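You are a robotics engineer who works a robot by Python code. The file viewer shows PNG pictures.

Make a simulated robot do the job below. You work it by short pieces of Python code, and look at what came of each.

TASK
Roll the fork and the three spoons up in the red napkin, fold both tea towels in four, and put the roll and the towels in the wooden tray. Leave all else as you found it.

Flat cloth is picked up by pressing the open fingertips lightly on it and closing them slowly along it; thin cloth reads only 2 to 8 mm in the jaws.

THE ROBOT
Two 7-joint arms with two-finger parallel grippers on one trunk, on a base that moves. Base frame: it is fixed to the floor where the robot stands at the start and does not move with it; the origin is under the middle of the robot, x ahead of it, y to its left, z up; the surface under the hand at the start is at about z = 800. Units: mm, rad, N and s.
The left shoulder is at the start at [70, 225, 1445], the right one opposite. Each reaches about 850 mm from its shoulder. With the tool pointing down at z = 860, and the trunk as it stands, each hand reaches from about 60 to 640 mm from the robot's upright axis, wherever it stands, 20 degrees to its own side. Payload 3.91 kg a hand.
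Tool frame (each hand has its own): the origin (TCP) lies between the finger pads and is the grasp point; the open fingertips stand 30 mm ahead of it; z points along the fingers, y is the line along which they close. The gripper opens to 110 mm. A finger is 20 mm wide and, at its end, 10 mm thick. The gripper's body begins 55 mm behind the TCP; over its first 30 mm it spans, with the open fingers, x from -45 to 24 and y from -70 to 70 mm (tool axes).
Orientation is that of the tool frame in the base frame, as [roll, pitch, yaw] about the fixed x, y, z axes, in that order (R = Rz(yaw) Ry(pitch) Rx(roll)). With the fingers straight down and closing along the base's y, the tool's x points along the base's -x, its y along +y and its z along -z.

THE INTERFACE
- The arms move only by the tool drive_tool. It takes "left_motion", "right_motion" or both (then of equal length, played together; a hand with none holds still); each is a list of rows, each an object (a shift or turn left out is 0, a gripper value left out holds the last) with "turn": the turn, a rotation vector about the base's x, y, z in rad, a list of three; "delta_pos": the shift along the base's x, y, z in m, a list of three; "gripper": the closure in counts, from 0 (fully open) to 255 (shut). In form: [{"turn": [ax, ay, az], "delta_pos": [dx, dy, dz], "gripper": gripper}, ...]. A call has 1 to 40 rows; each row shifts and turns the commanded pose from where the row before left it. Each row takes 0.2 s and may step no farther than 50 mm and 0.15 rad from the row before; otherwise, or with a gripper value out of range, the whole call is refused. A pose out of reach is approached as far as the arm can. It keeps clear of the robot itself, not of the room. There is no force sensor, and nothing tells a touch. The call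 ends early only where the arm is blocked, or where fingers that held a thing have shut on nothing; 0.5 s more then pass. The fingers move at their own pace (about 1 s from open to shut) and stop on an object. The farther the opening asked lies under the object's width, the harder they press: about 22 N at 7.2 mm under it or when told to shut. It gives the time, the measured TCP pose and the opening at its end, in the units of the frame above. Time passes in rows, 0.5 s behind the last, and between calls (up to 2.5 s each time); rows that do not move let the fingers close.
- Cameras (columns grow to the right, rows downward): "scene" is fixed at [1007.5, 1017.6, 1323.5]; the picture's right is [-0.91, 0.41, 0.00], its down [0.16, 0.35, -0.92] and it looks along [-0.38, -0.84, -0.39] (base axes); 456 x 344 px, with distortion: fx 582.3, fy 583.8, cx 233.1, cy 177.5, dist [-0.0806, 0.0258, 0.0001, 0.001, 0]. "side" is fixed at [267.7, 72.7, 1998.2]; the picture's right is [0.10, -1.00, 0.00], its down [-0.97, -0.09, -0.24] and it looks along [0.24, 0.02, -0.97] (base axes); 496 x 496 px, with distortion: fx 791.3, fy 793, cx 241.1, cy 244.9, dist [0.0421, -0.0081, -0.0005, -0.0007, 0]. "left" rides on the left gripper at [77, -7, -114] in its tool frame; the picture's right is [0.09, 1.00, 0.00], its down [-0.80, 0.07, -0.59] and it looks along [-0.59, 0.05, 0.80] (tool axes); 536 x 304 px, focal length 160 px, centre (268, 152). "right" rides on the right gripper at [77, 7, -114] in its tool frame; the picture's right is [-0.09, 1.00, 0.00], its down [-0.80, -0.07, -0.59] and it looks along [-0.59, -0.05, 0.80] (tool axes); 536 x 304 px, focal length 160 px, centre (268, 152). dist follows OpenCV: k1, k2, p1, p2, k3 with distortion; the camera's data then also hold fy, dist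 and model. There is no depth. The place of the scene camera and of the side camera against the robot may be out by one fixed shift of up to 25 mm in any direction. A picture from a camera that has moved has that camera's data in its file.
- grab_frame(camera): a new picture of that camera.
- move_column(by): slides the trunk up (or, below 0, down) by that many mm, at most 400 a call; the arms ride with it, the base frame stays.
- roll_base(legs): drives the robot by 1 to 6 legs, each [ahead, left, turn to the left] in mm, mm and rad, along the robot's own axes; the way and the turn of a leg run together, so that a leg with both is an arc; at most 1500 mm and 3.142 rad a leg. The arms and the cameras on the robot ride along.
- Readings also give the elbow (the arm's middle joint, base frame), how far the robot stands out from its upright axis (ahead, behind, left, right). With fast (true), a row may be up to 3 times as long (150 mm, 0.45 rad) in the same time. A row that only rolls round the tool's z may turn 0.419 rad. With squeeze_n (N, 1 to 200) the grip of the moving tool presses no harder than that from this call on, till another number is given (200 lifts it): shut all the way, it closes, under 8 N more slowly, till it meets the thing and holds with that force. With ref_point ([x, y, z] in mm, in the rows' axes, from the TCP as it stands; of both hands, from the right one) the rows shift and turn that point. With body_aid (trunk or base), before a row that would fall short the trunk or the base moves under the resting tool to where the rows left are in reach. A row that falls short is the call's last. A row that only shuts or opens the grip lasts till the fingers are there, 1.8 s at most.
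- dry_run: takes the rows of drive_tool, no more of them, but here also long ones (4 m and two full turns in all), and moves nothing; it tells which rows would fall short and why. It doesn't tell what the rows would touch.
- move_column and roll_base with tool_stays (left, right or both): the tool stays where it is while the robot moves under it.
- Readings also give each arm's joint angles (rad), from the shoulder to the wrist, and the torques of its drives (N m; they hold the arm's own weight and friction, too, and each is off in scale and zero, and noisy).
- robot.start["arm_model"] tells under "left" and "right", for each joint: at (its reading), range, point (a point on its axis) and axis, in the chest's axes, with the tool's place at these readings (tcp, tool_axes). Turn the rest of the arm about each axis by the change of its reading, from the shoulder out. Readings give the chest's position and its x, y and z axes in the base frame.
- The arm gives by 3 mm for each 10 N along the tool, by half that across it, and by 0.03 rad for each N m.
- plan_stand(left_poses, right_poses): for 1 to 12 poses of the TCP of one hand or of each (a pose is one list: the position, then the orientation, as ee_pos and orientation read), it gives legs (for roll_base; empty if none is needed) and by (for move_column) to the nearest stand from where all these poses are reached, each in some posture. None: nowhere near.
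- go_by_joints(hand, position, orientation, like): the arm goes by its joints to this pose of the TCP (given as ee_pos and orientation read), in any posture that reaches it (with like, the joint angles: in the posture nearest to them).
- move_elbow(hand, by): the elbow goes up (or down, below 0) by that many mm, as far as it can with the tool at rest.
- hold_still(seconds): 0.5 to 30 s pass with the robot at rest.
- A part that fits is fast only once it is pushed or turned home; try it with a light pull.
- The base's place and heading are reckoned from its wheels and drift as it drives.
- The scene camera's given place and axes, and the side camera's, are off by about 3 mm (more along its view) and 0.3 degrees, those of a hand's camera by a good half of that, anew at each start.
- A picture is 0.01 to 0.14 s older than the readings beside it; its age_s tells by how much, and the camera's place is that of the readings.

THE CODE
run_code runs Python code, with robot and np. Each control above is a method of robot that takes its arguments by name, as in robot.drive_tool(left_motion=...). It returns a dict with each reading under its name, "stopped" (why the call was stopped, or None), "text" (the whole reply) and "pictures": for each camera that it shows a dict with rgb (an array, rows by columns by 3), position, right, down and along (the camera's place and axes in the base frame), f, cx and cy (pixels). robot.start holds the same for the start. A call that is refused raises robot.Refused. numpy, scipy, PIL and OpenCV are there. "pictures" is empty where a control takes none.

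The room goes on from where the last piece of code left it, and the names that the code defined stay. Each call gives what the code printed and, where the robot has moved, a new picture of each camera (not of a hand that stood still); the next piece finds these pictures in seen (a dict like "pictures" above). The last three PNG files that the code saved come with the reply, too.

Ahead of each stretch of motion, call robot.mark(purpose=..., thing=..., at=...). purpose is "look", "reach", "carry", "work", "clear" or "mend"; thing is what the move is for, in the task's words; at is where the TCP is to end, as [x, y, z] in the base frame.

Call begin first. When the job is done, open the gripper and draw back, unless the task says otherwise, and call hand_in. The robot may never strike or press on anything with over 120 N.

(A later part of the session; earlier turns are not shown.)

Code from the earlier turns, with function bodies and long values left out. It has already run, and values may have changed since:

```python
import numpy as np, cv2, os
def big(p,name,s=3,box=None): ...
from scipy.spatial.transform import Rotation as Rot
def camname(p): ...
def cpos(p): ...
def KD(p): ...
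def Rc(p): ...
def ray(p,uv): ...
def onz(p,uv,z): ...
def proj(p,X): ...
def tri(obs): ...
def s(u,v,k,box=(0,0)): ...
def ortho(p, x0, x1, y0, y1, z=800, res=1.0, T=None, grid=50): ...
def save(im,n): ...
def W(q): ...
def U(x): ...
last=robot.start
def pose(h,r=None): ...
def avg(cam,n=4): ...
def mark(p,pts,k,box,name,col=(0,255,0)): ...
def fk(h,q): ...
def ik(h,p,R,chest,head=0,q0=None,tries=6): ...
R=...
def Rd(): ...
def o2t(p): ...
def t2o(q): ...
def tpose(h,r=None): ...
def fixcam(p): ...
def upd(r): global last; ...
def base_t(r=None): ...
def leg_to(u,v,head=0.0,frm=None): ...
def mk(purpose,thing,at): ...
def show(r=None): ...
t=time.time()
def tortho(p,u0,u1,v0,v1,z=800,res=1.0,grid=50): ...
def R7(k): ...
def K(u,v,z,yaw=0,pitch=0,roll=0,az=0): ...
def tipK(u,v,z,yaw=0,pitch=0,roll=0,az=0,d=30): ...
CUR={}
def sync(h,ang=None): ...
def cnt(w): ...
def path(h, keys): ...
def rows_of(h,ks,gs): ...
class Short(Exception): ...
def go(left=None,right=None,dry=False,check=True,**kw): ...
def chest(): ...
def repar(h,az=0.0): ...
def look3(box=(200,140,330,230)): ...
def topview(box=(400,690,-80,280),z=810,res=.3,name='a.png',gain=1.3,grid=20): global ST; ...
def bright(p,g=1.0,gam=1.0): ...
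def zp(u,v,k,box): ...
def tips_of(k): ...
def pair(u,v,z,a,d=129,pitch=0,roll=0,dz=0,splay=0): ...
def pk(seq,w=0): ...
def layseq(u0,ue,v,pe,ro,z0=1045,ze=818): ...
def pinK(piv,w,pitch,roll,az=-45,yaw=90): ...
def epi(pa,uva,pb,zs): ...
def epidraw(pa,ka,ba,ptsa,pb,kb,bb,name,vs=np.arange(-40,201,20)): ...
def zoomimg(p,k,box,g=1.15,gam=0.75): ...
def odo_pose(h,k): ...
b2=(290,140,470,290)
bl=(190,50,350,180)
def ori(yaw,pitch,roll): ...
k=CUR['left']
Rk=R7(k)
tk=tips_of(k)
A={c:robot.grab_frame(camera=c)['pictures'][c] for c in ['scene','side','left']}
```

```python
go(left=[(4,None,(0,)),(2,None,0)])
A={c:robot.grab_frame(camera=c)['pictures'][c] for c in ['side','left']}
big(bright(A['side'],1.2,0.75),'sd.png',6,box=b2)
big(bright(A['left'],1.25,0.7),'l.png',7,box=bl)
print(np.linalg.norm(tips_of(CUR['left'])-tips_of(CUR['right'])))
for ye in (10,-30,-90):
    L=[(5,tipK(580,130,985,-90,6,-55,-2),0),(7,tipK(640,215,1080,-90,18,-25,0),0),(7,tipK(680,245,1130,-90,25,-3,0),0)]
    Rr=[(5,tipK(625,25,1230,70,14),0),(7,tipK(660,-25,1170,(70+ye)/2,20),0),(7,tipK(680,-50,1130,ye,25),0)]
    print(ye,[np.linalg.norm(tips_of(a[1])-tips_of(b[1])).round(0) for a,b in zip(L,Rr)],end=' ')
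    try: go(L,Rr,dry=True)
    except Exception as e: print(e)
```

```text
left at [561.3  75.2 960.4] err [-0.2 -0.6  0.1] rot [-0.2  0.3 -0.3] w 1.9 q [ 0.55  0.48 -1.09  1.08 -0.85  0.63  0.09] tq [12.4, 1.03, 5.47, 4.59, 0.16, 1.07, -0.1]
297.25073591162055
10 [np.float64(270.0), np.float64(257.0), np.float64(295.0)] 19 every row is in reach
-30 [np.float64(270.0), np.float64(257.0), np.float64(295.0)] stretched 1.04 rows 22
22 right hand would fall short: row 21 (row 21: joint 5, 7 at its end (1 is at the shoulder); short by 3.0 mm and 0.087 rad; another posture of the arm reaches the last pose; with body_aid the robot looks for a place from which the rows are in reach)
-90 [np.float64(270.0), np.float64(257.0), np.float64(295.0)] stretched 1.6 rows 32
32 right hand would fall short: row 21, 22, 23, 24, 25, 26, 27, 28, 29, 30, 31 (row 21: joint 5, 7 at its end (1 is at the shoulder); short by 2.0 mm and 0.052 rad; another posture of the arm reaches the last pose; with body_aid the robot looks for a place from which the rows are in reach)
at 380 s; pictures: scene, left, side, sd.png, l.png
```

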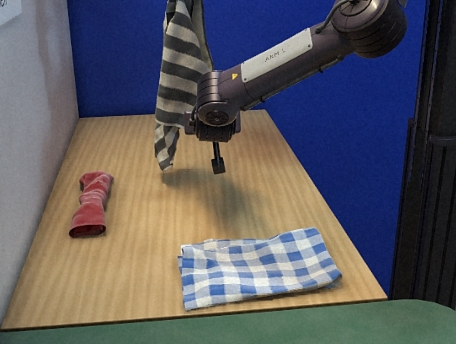

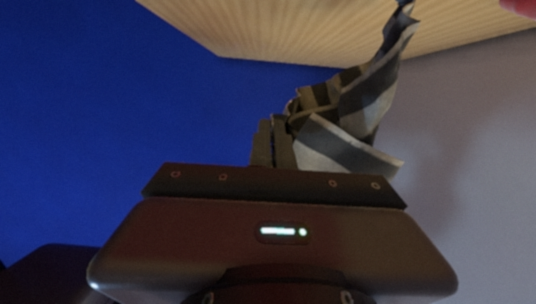

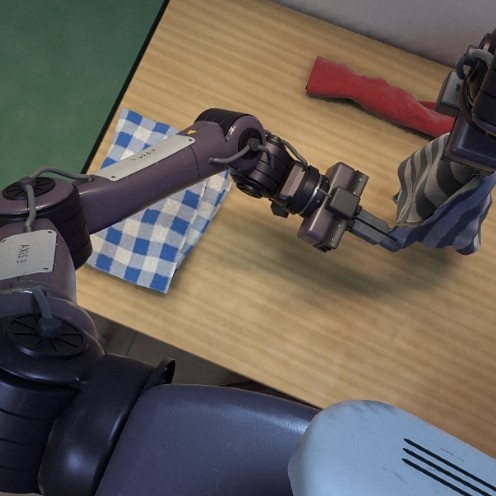

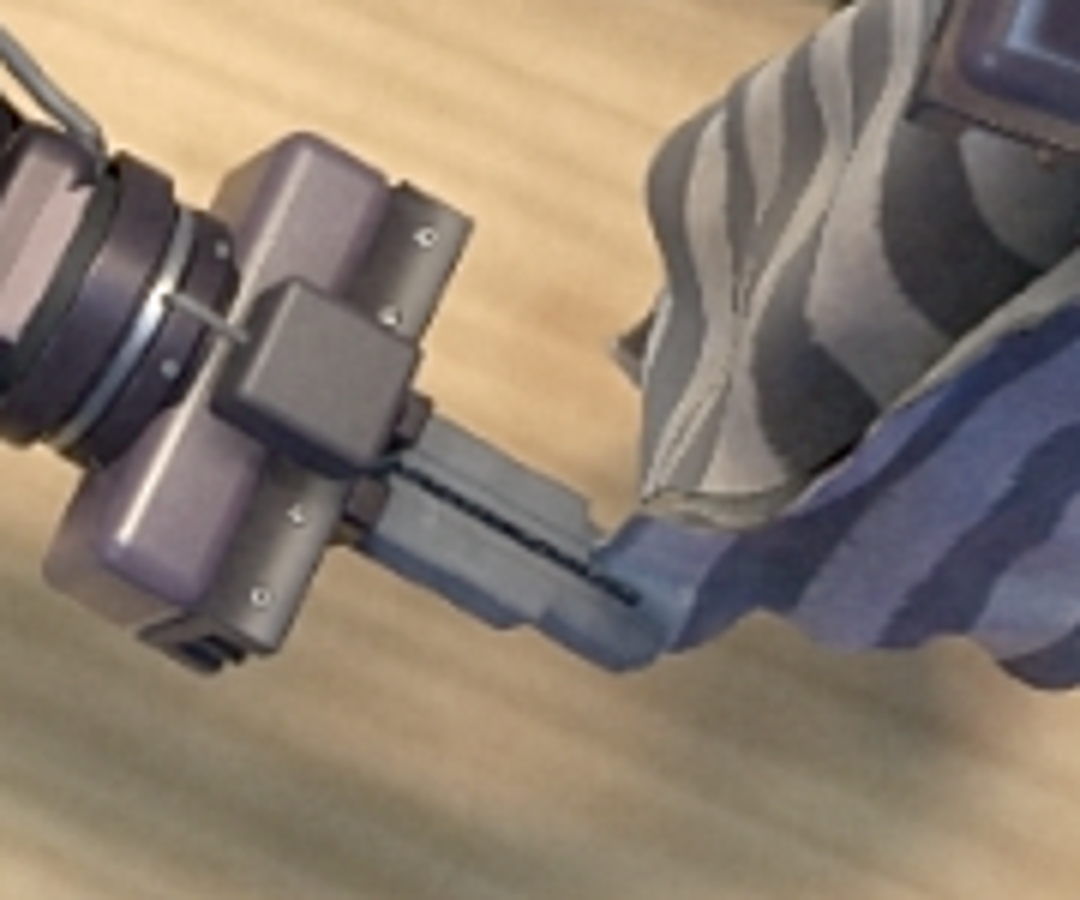

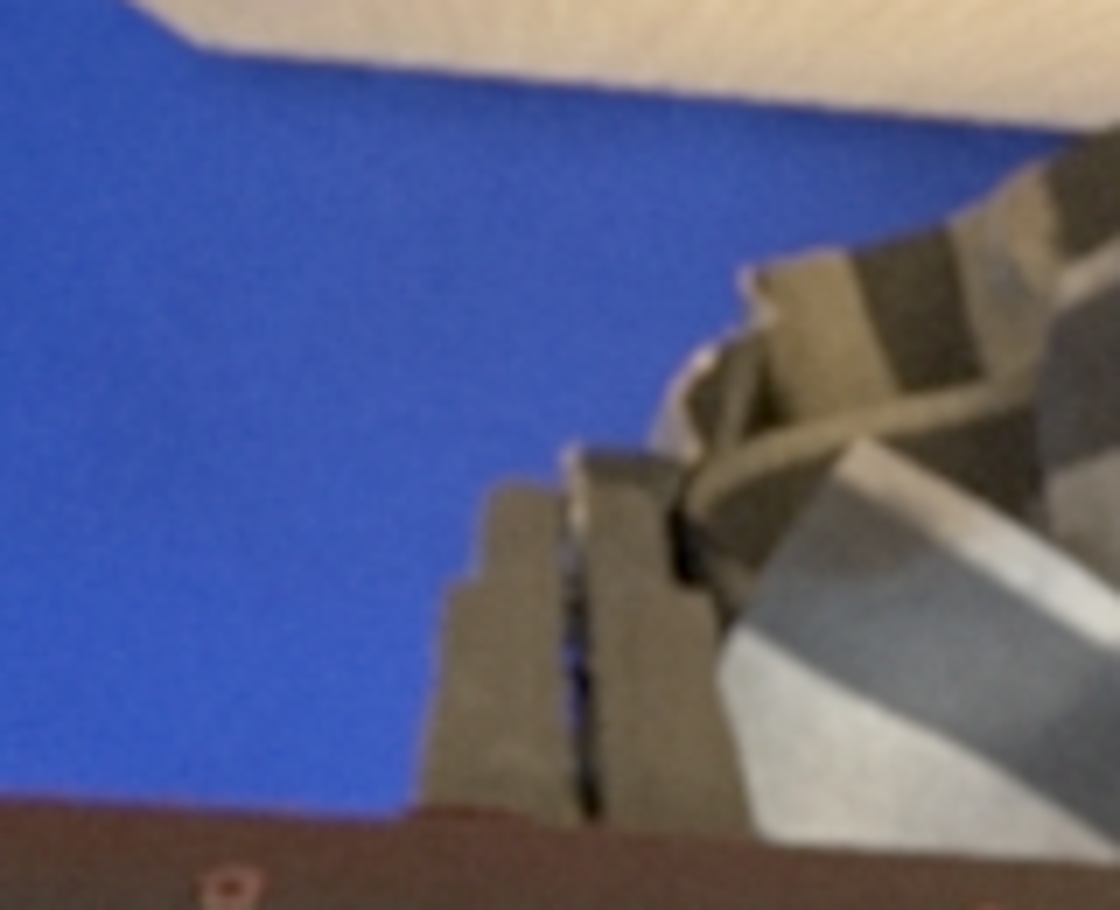

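```python
ye=5
L=[(5,tipK(580,130,985,-90,6,-55,-2),0),(7,tipK(640,220,1085,-90,18,-22,0),0),(7,tipK(680,258,1145,-90,25,0,0),0)]
Rr=[(5,tipK(625,25,1230,70,14),0),(7,tipK(660,-20,1170,(70+ye)/2,20),0),(7,tipK(680,-42,1125,ye,25),0)]
mk('work','grey tea towel',(667,258,1172))
go(L,Rr)
robot.hold_still(seconds=2.0)
A={c:avg(c,2) for c in ['scene','side','left','right']}
big(bright(A['scene'],1.1,0.8),'sc.png',4,box=(80,0,260,240))
big(bright(A['side'],1.1,0.8),'sd.png',4,box=(246,0,496,250))
big(bright(A['right'],1.2,0.7),'r.png',3,box=(180,0,536,200))
```

```text
left at [ 667.2  257.6 1172.1] err [-0.1 -0.4 -0.1] rot [0.2 0.2 0.1] w 1.9 q [ 1.24  0.82 -1.23  1.84 -1.45 -0.55  0.9 ] tq [14.46, 1.89, 8.85, 0.94, 0.52, -0.31, -0.15]
right at [ 667.1  -39.6 1152.6] err [-0.2  2.4  0.4] rot [-0.1  0.1  0.1] w 4.1 q [ 1.84  0.52 -2.06  1.84 -1.04 -0.28  2.75] tq [16.22, -0.66, 9.22, -1.64, 0.3, -0.46, -0.11]
at 387 s; pictures: scene, right, left, side, sc.png, sd.png, r.png
```

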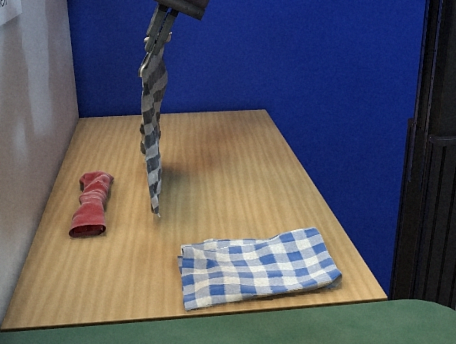

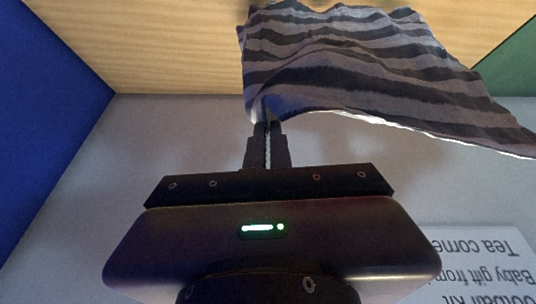

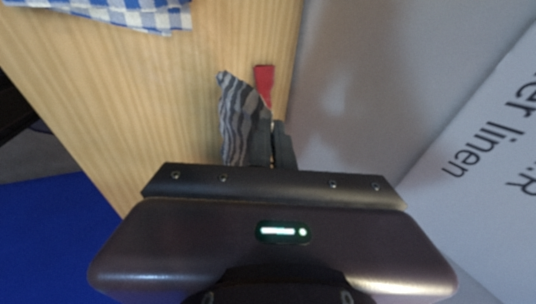

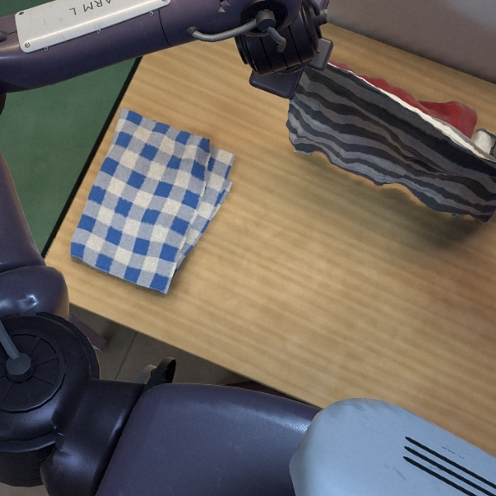

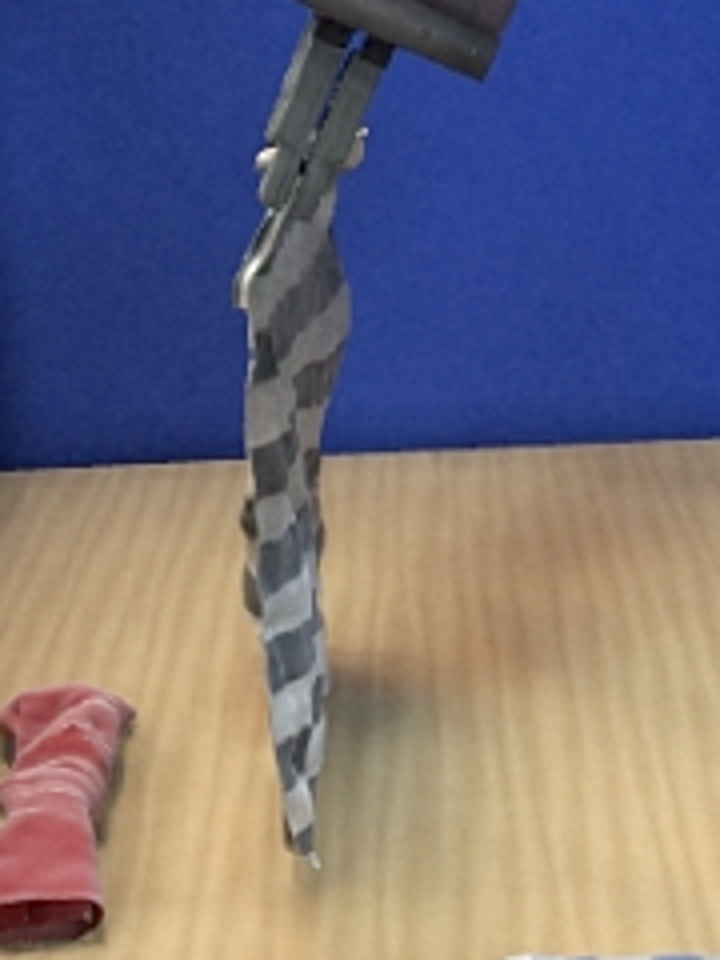

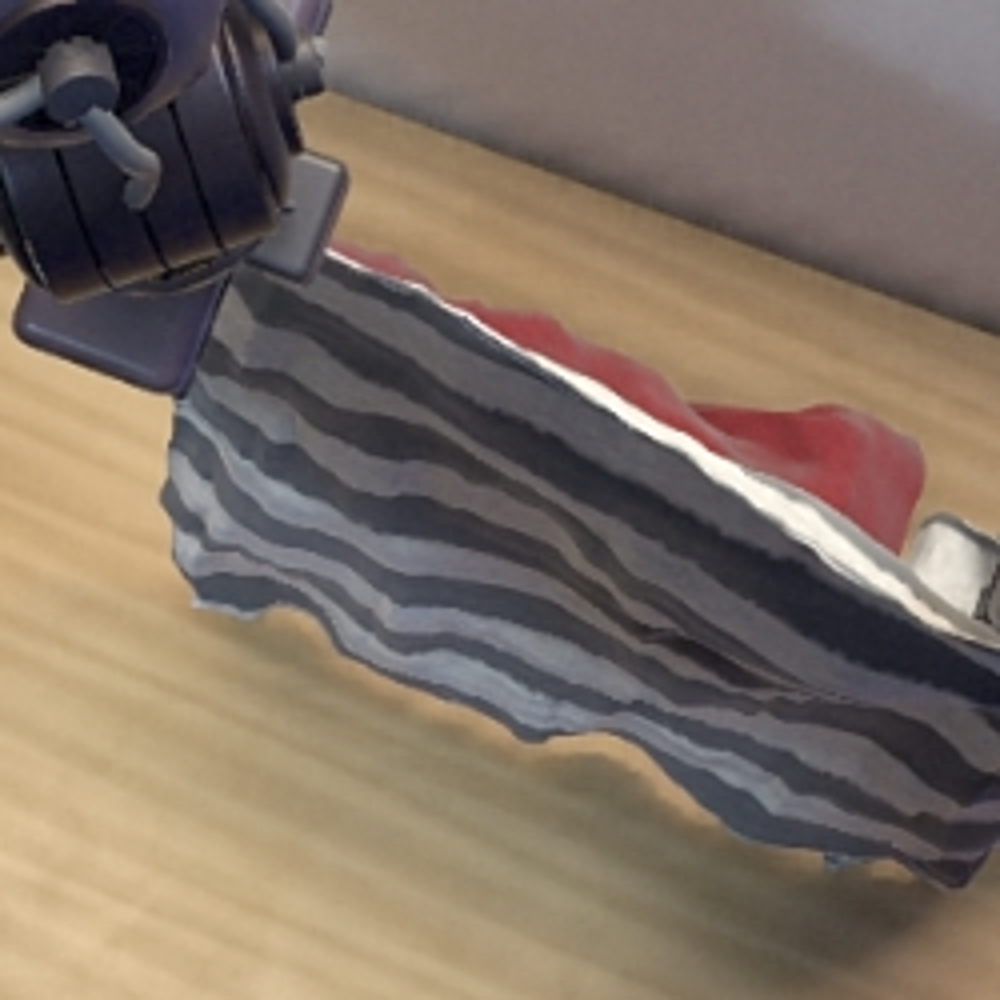

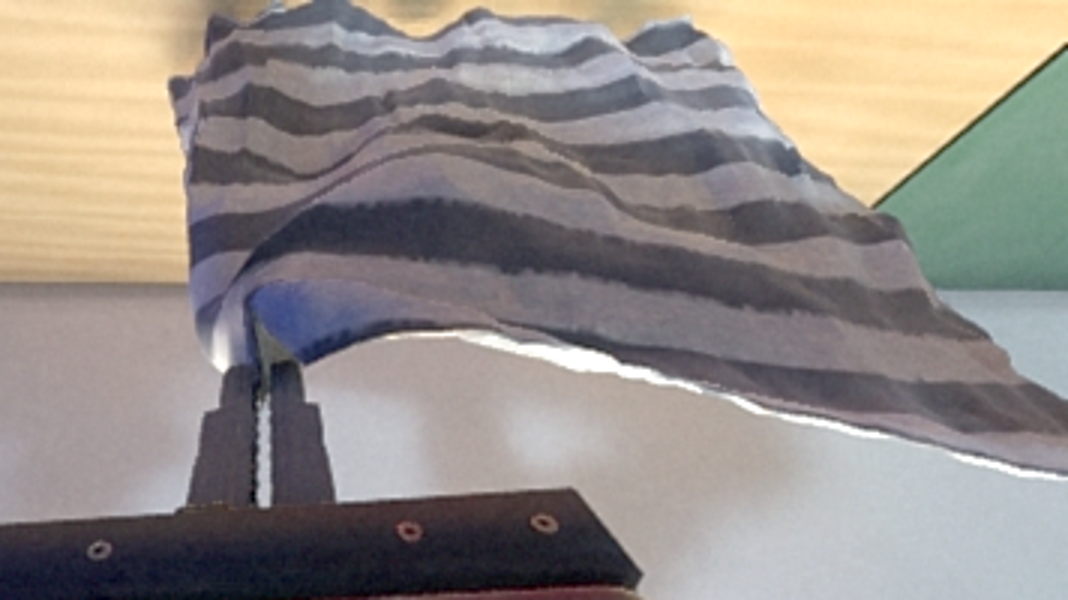

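```python
print(U(np.array(last['right_elbow'],float)).round(0))
r=robot.move_elbow(hand='right',by=-330); upd(r); print(r['stopped'], r['text'][-300:] if r['stopped'] else '')
show(); print(U(np.array(last['right_elbow'],float)).round(0))
for ye in (-50,-70,-90):
    try: go(right=[(10,tipK(680,-45,1125,ye,25),0)],dry=True)
    except Exception as e: print(e)
```

```text
[ 458. -284. 1508.]
None 
left [ 667.2  257.4 1172.1] z [ 0.42  0.   -0.91] y [0.91 0.   0.42] w 1.9 q [ 1.24  0.82 -1.23  1.84 -1.45 -0.55  0.9 ] tq [14.4, 1.25, 8.49, 0.62, 0.51, -0.52, -0.15]
right [ 667.4  -39.9 1152.8] z [ 0.42  0.   -0.91] y [-0.08  1.   -0.04] w 4.1 q [ 1.25  0.6  -1.31  1.76 -1.47 -0.63  2.52] tq [16.38, -0.26, 9.69, 3.11, 0.6, -0.45, 0.01]
t 389.1 base [131.97  75.96  -0.  ] chest z 1445.6
[ 444. -303. 1370.]
10 right hand would fall short: row 6, 7, 8, 9 (row 6: joint 5, 7 at its end (1 is at the shoulder); short by 1.0 mm and 0.122 rad; another posture of the arm reaches the last pose; with body_aid the robot looks for a place from which the rows are in reach)
stretched 1.12 rows 12
12 right hand would fall short: row 6, 7, 8, 9, 10, 11 (row 6: joint 5, 7 at its end (1 is at the shoulder); short by 1.0 mm and 0.14 rad; another posture of the arm reaches the last pose; with body_aid the robot looks for a place from which the rows are in reach)
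stretched 1.52 rows 16
16 right hand would fall short: row 6, 7, 8, 9, 10, 11, 12, 13, 14 (row 6: joint 5, 7 at its end (1 is at the shoulder); short by 2.0 mm and 0.07 rad; another posture of the arm reaches the last pose; with body_aid the robot looks for a place from which the rows are in reach)
at 390 s; pictures: scene, side
```

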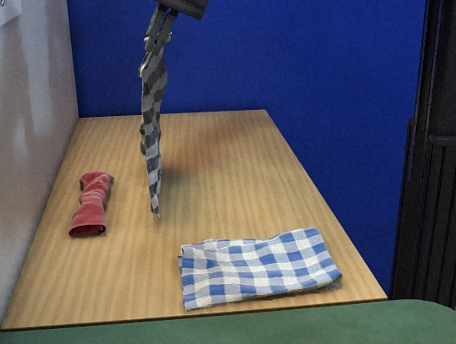

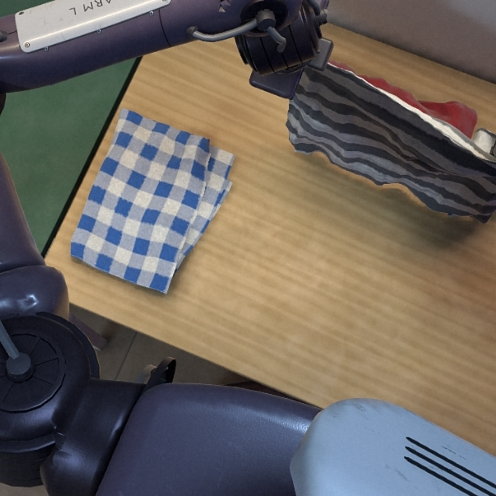

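```python
for pt_,ro_ in [(45,0),(55,0),(45,15),(40,25)]:
    print(pt_,ro_,end=': ')
    try: go(right=[(5,tipK(682,-43,1125,-5,pt_,ro_),0),(10,tipK(682,-48,1125,-85,pt_,ro_),0)],dry=True)
    except Exception as e: print(e)
```

```text
45 0: stretched 1.24 rows 20
20 every row is in reach
55 0: stretched 1.24 rows 20
20 every row is in reach
45 15: stretched 1.24 rows 20
20 every row is in reach
40 25: stretched 1.24 rows 20
20 every row is in reach
at 390 s; pictures: scene, side
```

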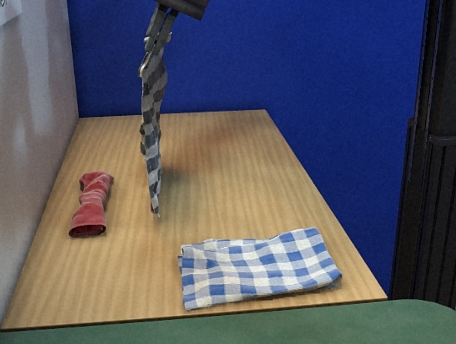

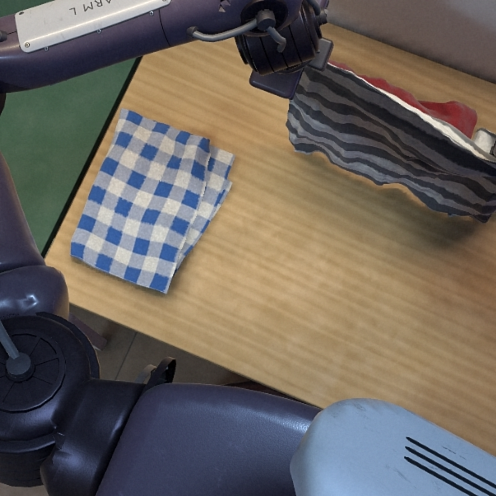

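```python
keys=[(5,tipK(684,-43,1125,-8,42,5),0),(8,tipK(690,-45,1125,-62,44,5),0),(6,tipK(695,-47,1125,-88,28,0),0)]
L=[(5,None,0),(8,tipK(690,258,1147,-90,26,3),0),(6,tipK(695,258,1150,-90,28,6),0)]
go(L,keys)
robot.hold_still(seconds=1.5)
A={c:avg(c,2) for c in ['scene','side','left','right']}
big(bright(A['scene'],1.1,0.8),'sc.png',4,box=(80,0,260,240))
big(bright(A['side'],1.1,0.8),'sd.png',4,box=(246,0,496,250))
big(bright(A['right'],1.2,0.7),'r.png',4,box=(150,0,400,200))
```

```text
left at [ 680.2  255.2 1176. ] err [-0.7 -0.1 -0.3] rot [ 0.   0.2 -0.3] w 1.9 q [ 1.6   0.76 -1.7   1.84 -1.31 -0.48  1.01] tq [15.78, -0.14, 8.68, -0.62, 0.25, -0.37, -0.18]
right at [ 680.3  -44.3 1151.8] err [-0.6  2.7  0.3] rot [-0.   0.1  0.1] w 3.7 q [ 0.33 -0.14 -0.01  1.78 -1.23 -1.72  2.75] tq [12.93, -2.34, -1.15, 10.9, 0.49, 0.27, 0.02]
at 396 s; pictures: scene, right, left, side, sc.png, sd.png, r.png
```

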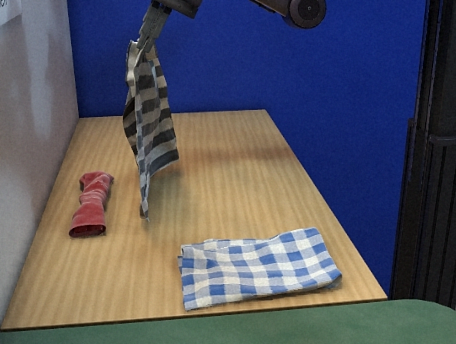

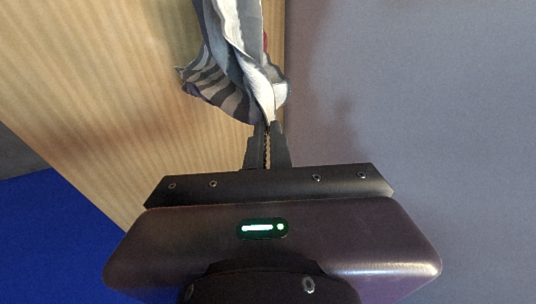

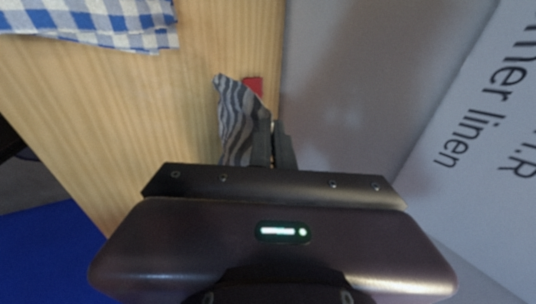

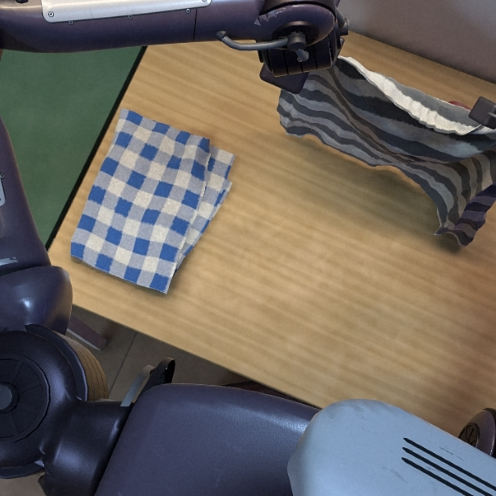

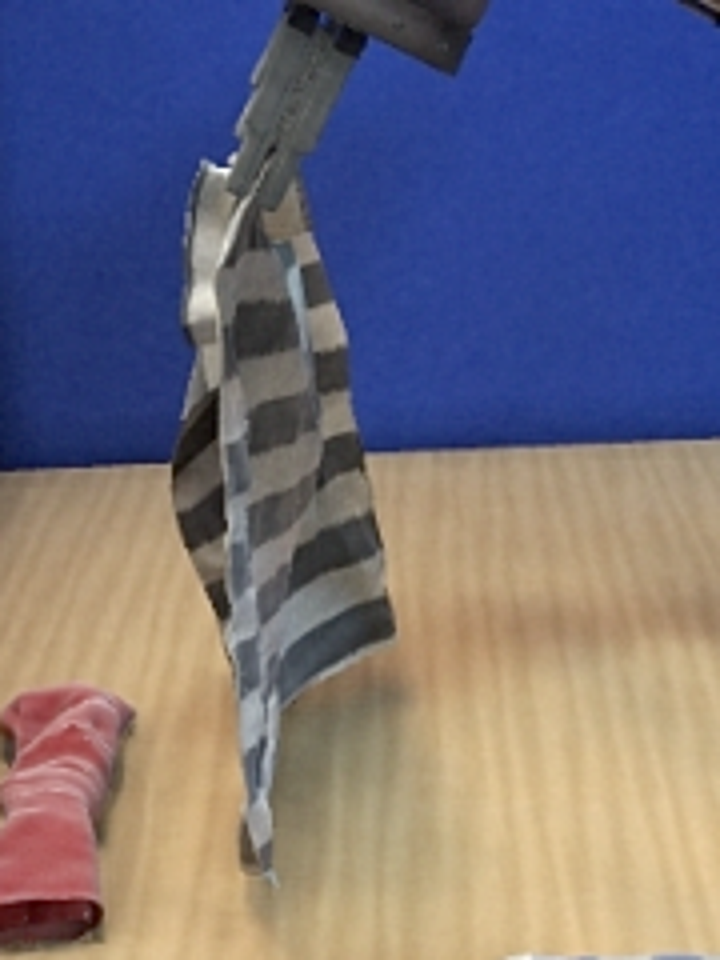

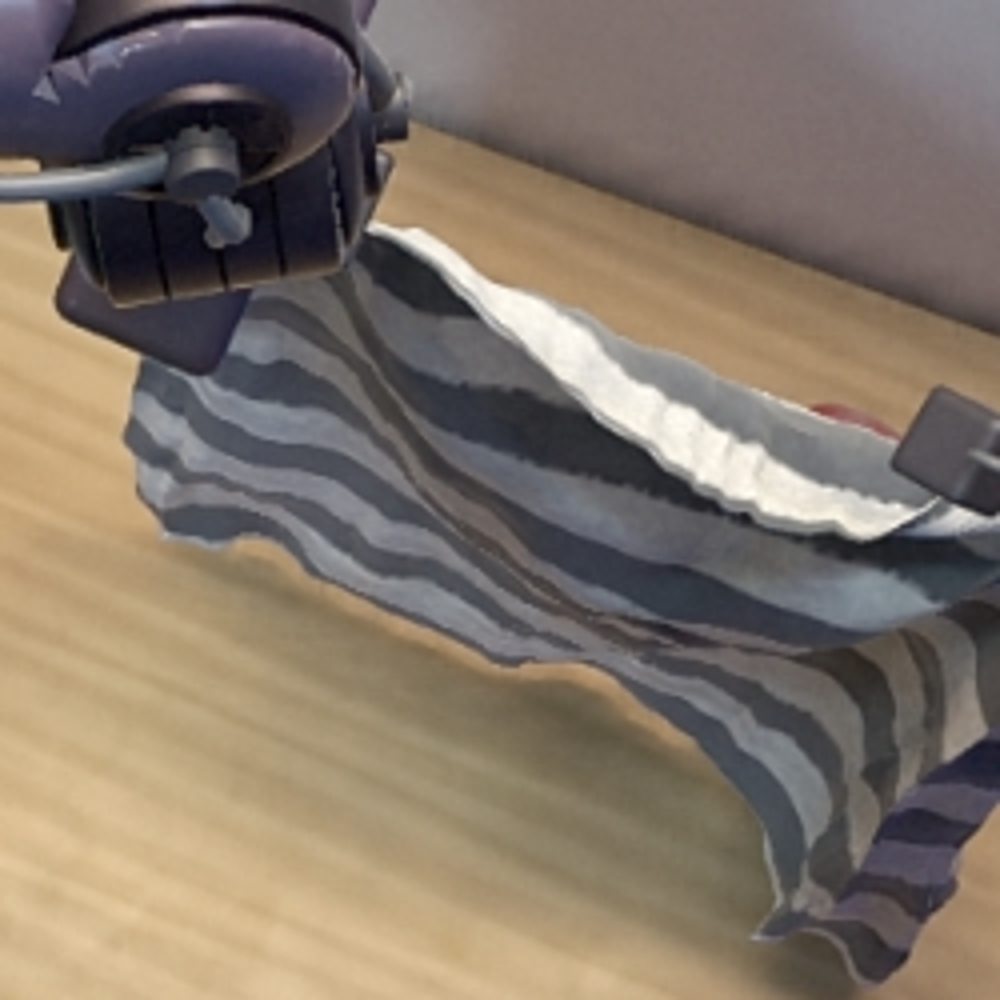

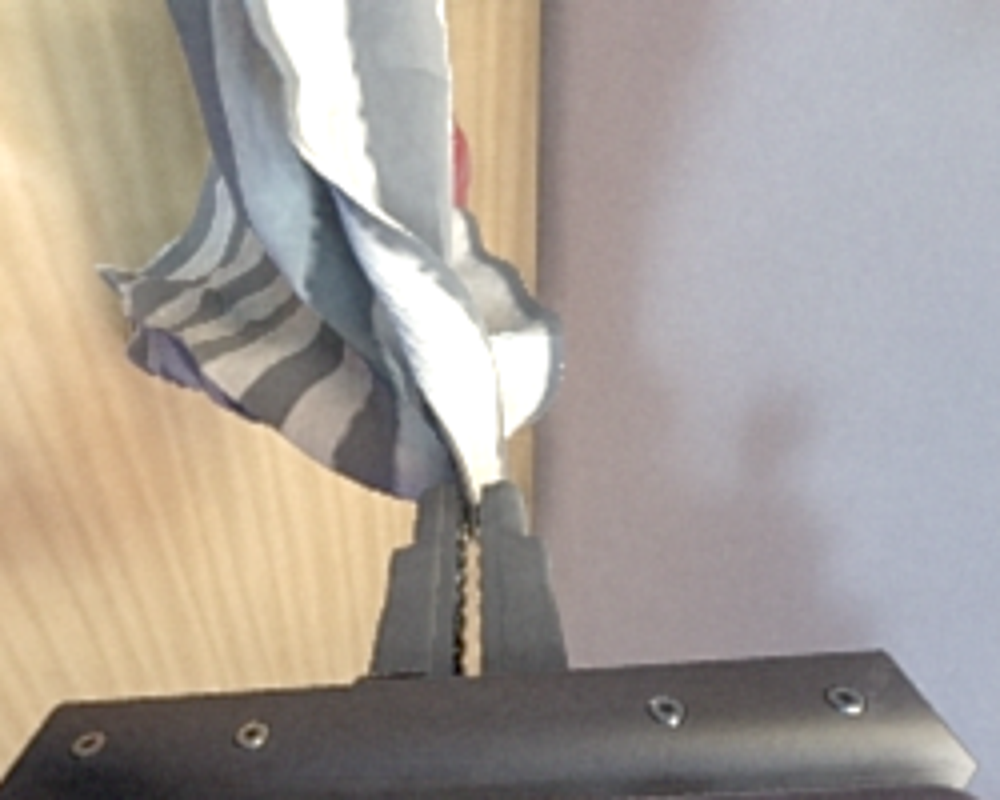

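```python
bsx=(80,0,260,240); bdx=(246,0,496,250)
X,e=tri([(A['scene'],s(277,883,4,bsx)),(A['side'],s(165,540,4,bdx))]); print('left bottom',U(X).round(0),np.round(e,1).tolist())
X,e=tri([(A['scene'],s(395,638,4,bsx)),(A['side'],s(755,938,4,bdx))]); print('right bottom?',U(X).round(0),np.round(e,1).tolist())
X,e=tri([(A['scene'],s(395,638,4,bsx)),(A['side'],s(880,982,4,bdx))]); print('right bottom?',U(X).round(0),np.round(e,1).tolist())
pl=[(165,540),(220,548),(240,538),(275,545),(330,585),(420,625),(505,665),(560,662),(610,680),(690,750),(750,810),(770,860),(775,905),(755,938)]
Q=np.array([U(onz(A['side'],s(*a,4,bdx),830)) for a in pl]); print(Q.round(0).tolist(), np.linalg.norm(np.diff(Q,axis=0),axis=1).sum())
```

```text
left bottom [700. 258. 820.] [[-0.7, -0.3], [-0.4, 0.8]]
right bottom? [628.  -9. 840.] [[-0.1, -0.1], [-0.1, 0.2]]
right bottom? [631. -60. 823.] [[-2.0, -0.7], [-1.8, 2.9]]
[[698.0, 257.0, 830.0], [703.0, 235.0, 830.0], [709.0, 230.0, 830.0], [712.0, 216.0, 830.0], [704.0, 190.0, 830.0], [702.0, 151.0, 830.0], [699.0, 115.0, 830.0], [708.0, 96.0, 830.0], [709.0, 75.0, 830.0], [693.0, 37.0, 830.0], [679.0, 8.0, 830.0], [663.0, -6.0, 830.0], [647.0, -13.0, 830.0], [632.0, -10.0, 830.0]] 316.5445742743927
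at 396 s; pictures: none, as the robot has not moved
```

```python
go([(6,tipK(700,264,1152,-90,28,8),0)],[(6,tipK(700,-53,1130,-50,30,0),0)])
robot.hold_still(seconds=1.0)
A={c:avg(c,2) for c in ['scene','side','left','right']}
big(bright(A['scene'],1.1,0.8),'sc.png',4,box=(80,0,260,240))
big(bright(A['side'],1.1,0.8),'sd.png',4,box=(246,0,496,250))
big(bright(A['right'],1.2,0.7),'r.png',4,box=(150,0,450,200))
```

```text
left at [ 685.8  260.7 1178.3] err [-0.1  0.4  0.1] rot [ 0.1  0.3 -0.1] w 1.9 q [ 1.66  0.73 -1.77  1.82 -1.3  -0.46  1.02] tq [15.41, 0.04, 8.73, -0.72, 0.3, -0.58, -0.14]
right at [ 684.8  -50.7 1157. ] err [-0.2  2.3  1. ] rot [ 0.1 -0.  -0. ] w 3.7 q [ 0.32 -0.08 -0.04  1.81 -1.18 -1.67  2.07] tq [11.96, -2.39, 0.21, 10.53, 0.48, 0.26, -0.14]
at 398 s; pictures: scene, right, left, side, sc.png, sd.png, r.png
```

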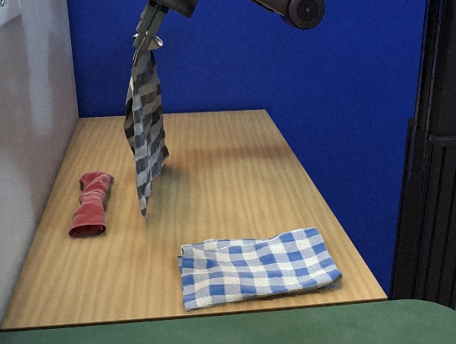

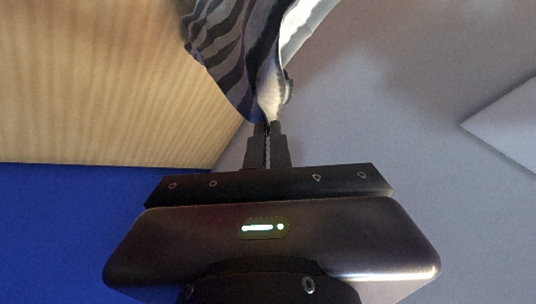

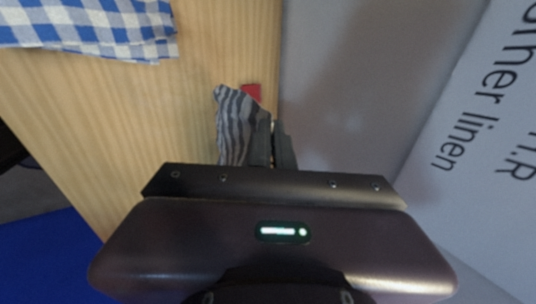

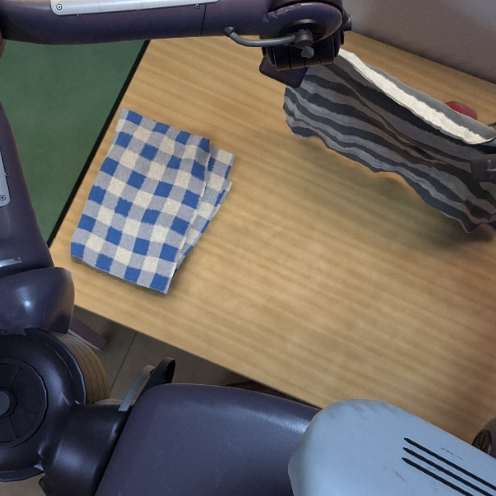

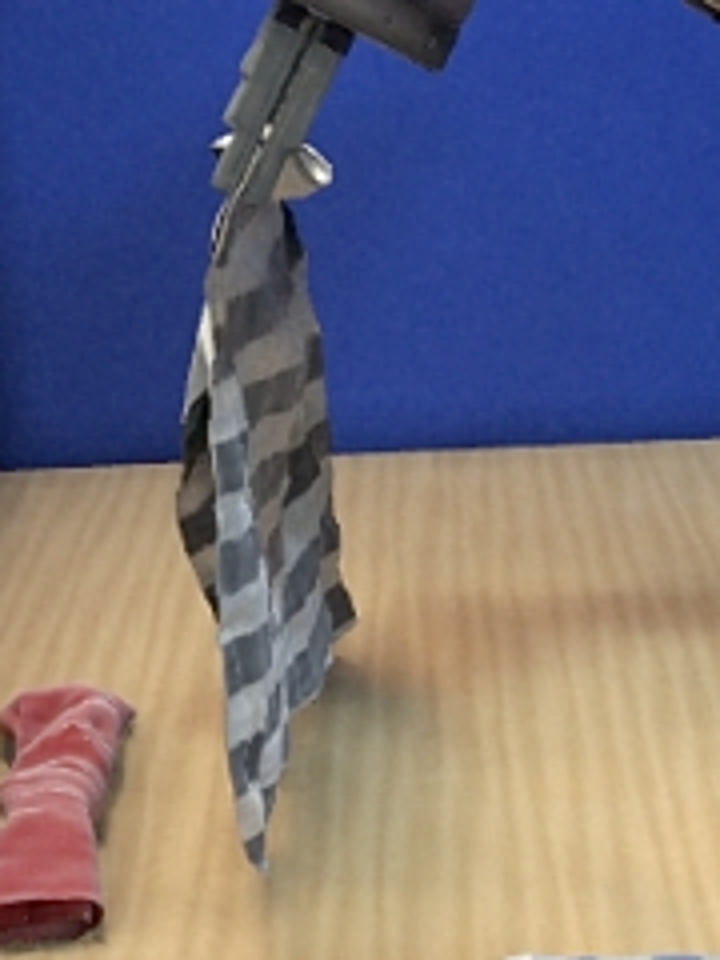

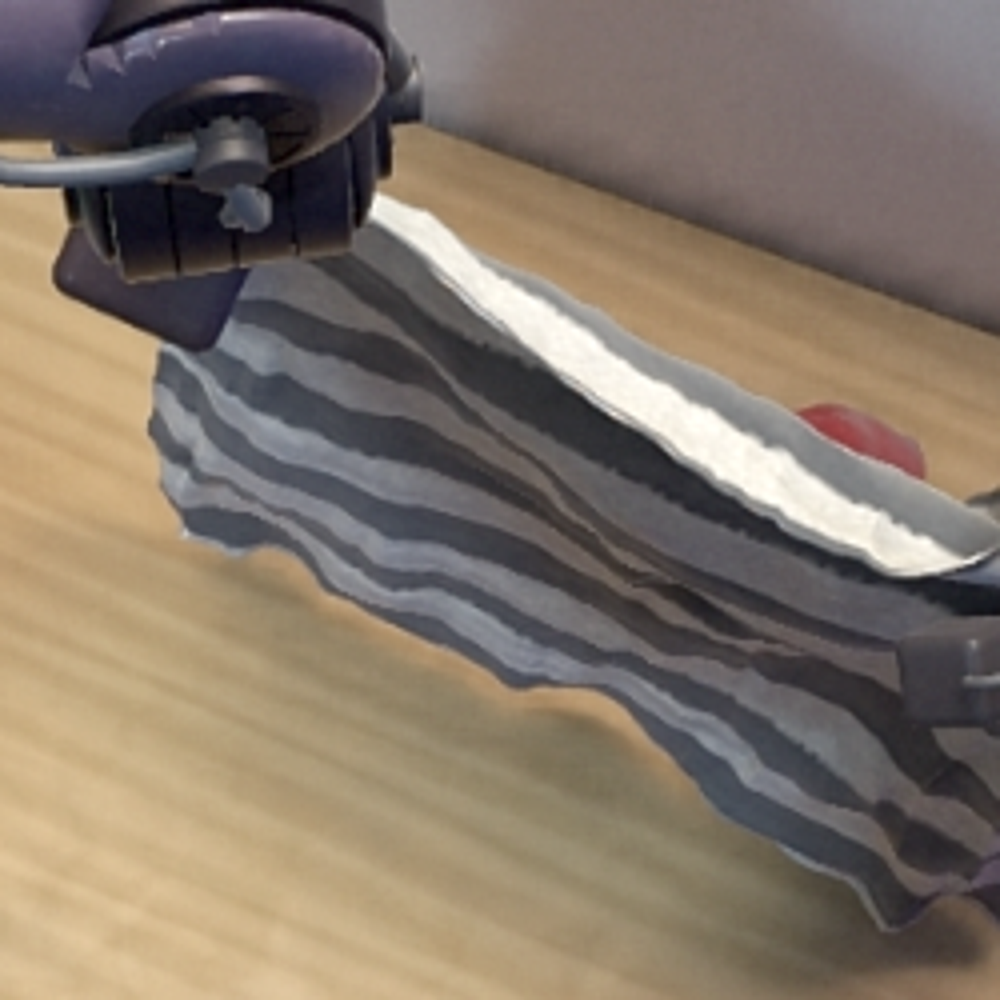

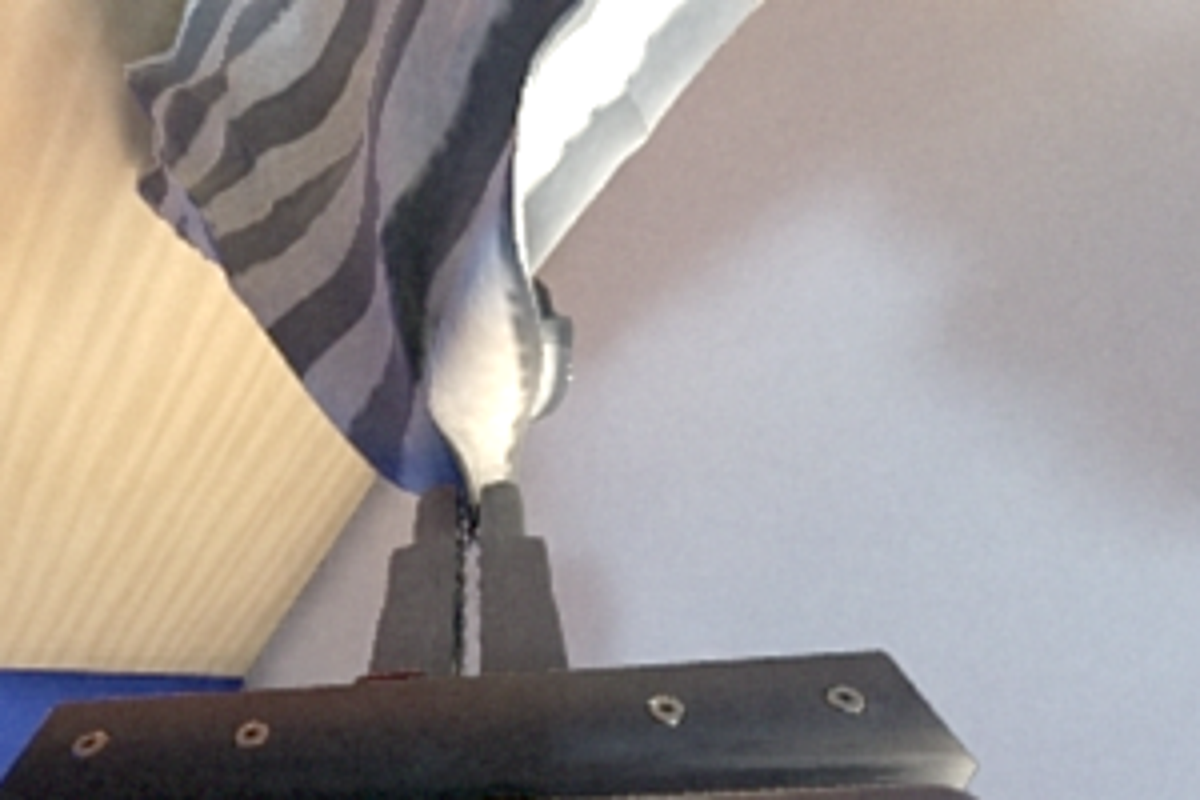

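```python
def lay2(u0,pr,yr,ror=0,pl=14):
    L=[(5,tipK((700+u0)/2,268,1158,-90,(28+pl)/2,6),0),(5,tipK(u0,270,1153,-90,pl,2),0)]
    Rr=[(5,tipK((700+u0)/2,-53,1136,(yr-50)/2,(30+pr)/2,ror/2),0),(5,tipK(u0,-53,1131,yr,pr,ror),0)]
    L2=[(4,tipK(u0+35,270,1125,-90,pl,4),0),(6,tipK(u0+110,270,1055,-90,14,8),0),(8,tipK(u0+205,270,955,-90,14,8),0)]
    R2=[(4,tipK(u0+35,-53,1103,yr,pr,ror),0),(6,tipK(u0+110,-53,1033,yr,20,0),0),(8,tipK(u0+205,-53,933,yr,16,0),0)]
    return L,Rr,L2,R2
for u0,pr,yr,ror in [(520,22,-50,0),(540,25,-50,0),(540,25,-65,0),(560,28,-50,0),(520,25,-60,-10),(520,20,-60,10)]:
    L,Rr,L2,R2=lay2(u0,pr,yr,ror); print(u0,pr,yr,ror,end=': ')
    try: go(L+L2,Rr+R2,dry=True)
    except Exception as e: print(e)
```

```text
520 22 -50 0: 28 every row is in reach
540 25 -50 0: 28 every row is in reach
540 25 -65 0: 28 every row is in reach
560 28 -50 0: 28 every row is in reach
520 25 -60 -10: 28 every row is in reach
520 20 -60 10: 28 every row is in reach
at 398 s; pictures: scene, side
```

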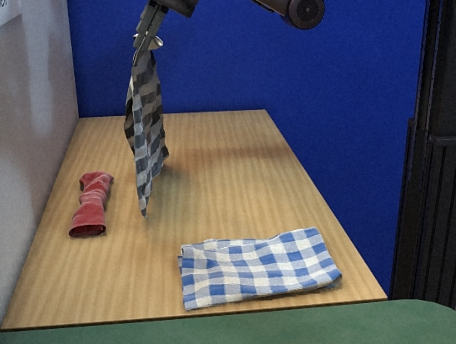

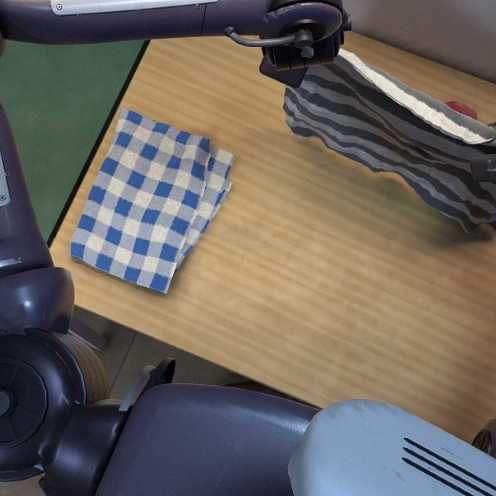

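```python
L=[(6,tipK(605,262,1158,-90,21,6),0),(7,tipK(510,260,1151,-90,14,2),0)]
Rr=[(6,tipK(605,-59,1136,-52,26,0),0),(7,tipK(510,-63,1129,-55,21,0),0)]
go(L,Rr)
robot.hold_still(seconds=1.5)
A={c:avg(c,2) for c in ['scene','side','left','right']}
bsx=(170,0,340,240); bdx=(200,140,496,380)
big(bright(A['scene'],1.1,0.8),'sc.png',4,box=bsx)
big(bright(A['side'],1.1,0.8),'sd.png',4,box=bdx)
big(bright(A['left'],1.2,0.7),'l.png',5,box=(190,20,330,180))
```

```text
left at [ 502.5  259.1 1180.1] err [-0.2  0.1  0. ] rot [ 0.2  0.1 -0. ] w 1.9 q [ 1.99  0.88 -2.04  2.39 -1.29 -0.17  1.44] tq [10.87, -2.41, 6.46, -0.93, -0.05, -0.21, -0.11]
right at [ 498.7  -59.8 1158.3] err [-0.6  3.2  1.3] rot [-0.2  0.3  0.2] w 3.7 q [-0.22  0.19 -0.35  2.44 -0.15 -1.84  1.5 ] tq [4.23, -0.27, 0.96, 10.97, 0.17, 0.21, -0.06]
at 405 s; pictures: scene, right, left, side, sc.png, sd.png, l.png
```

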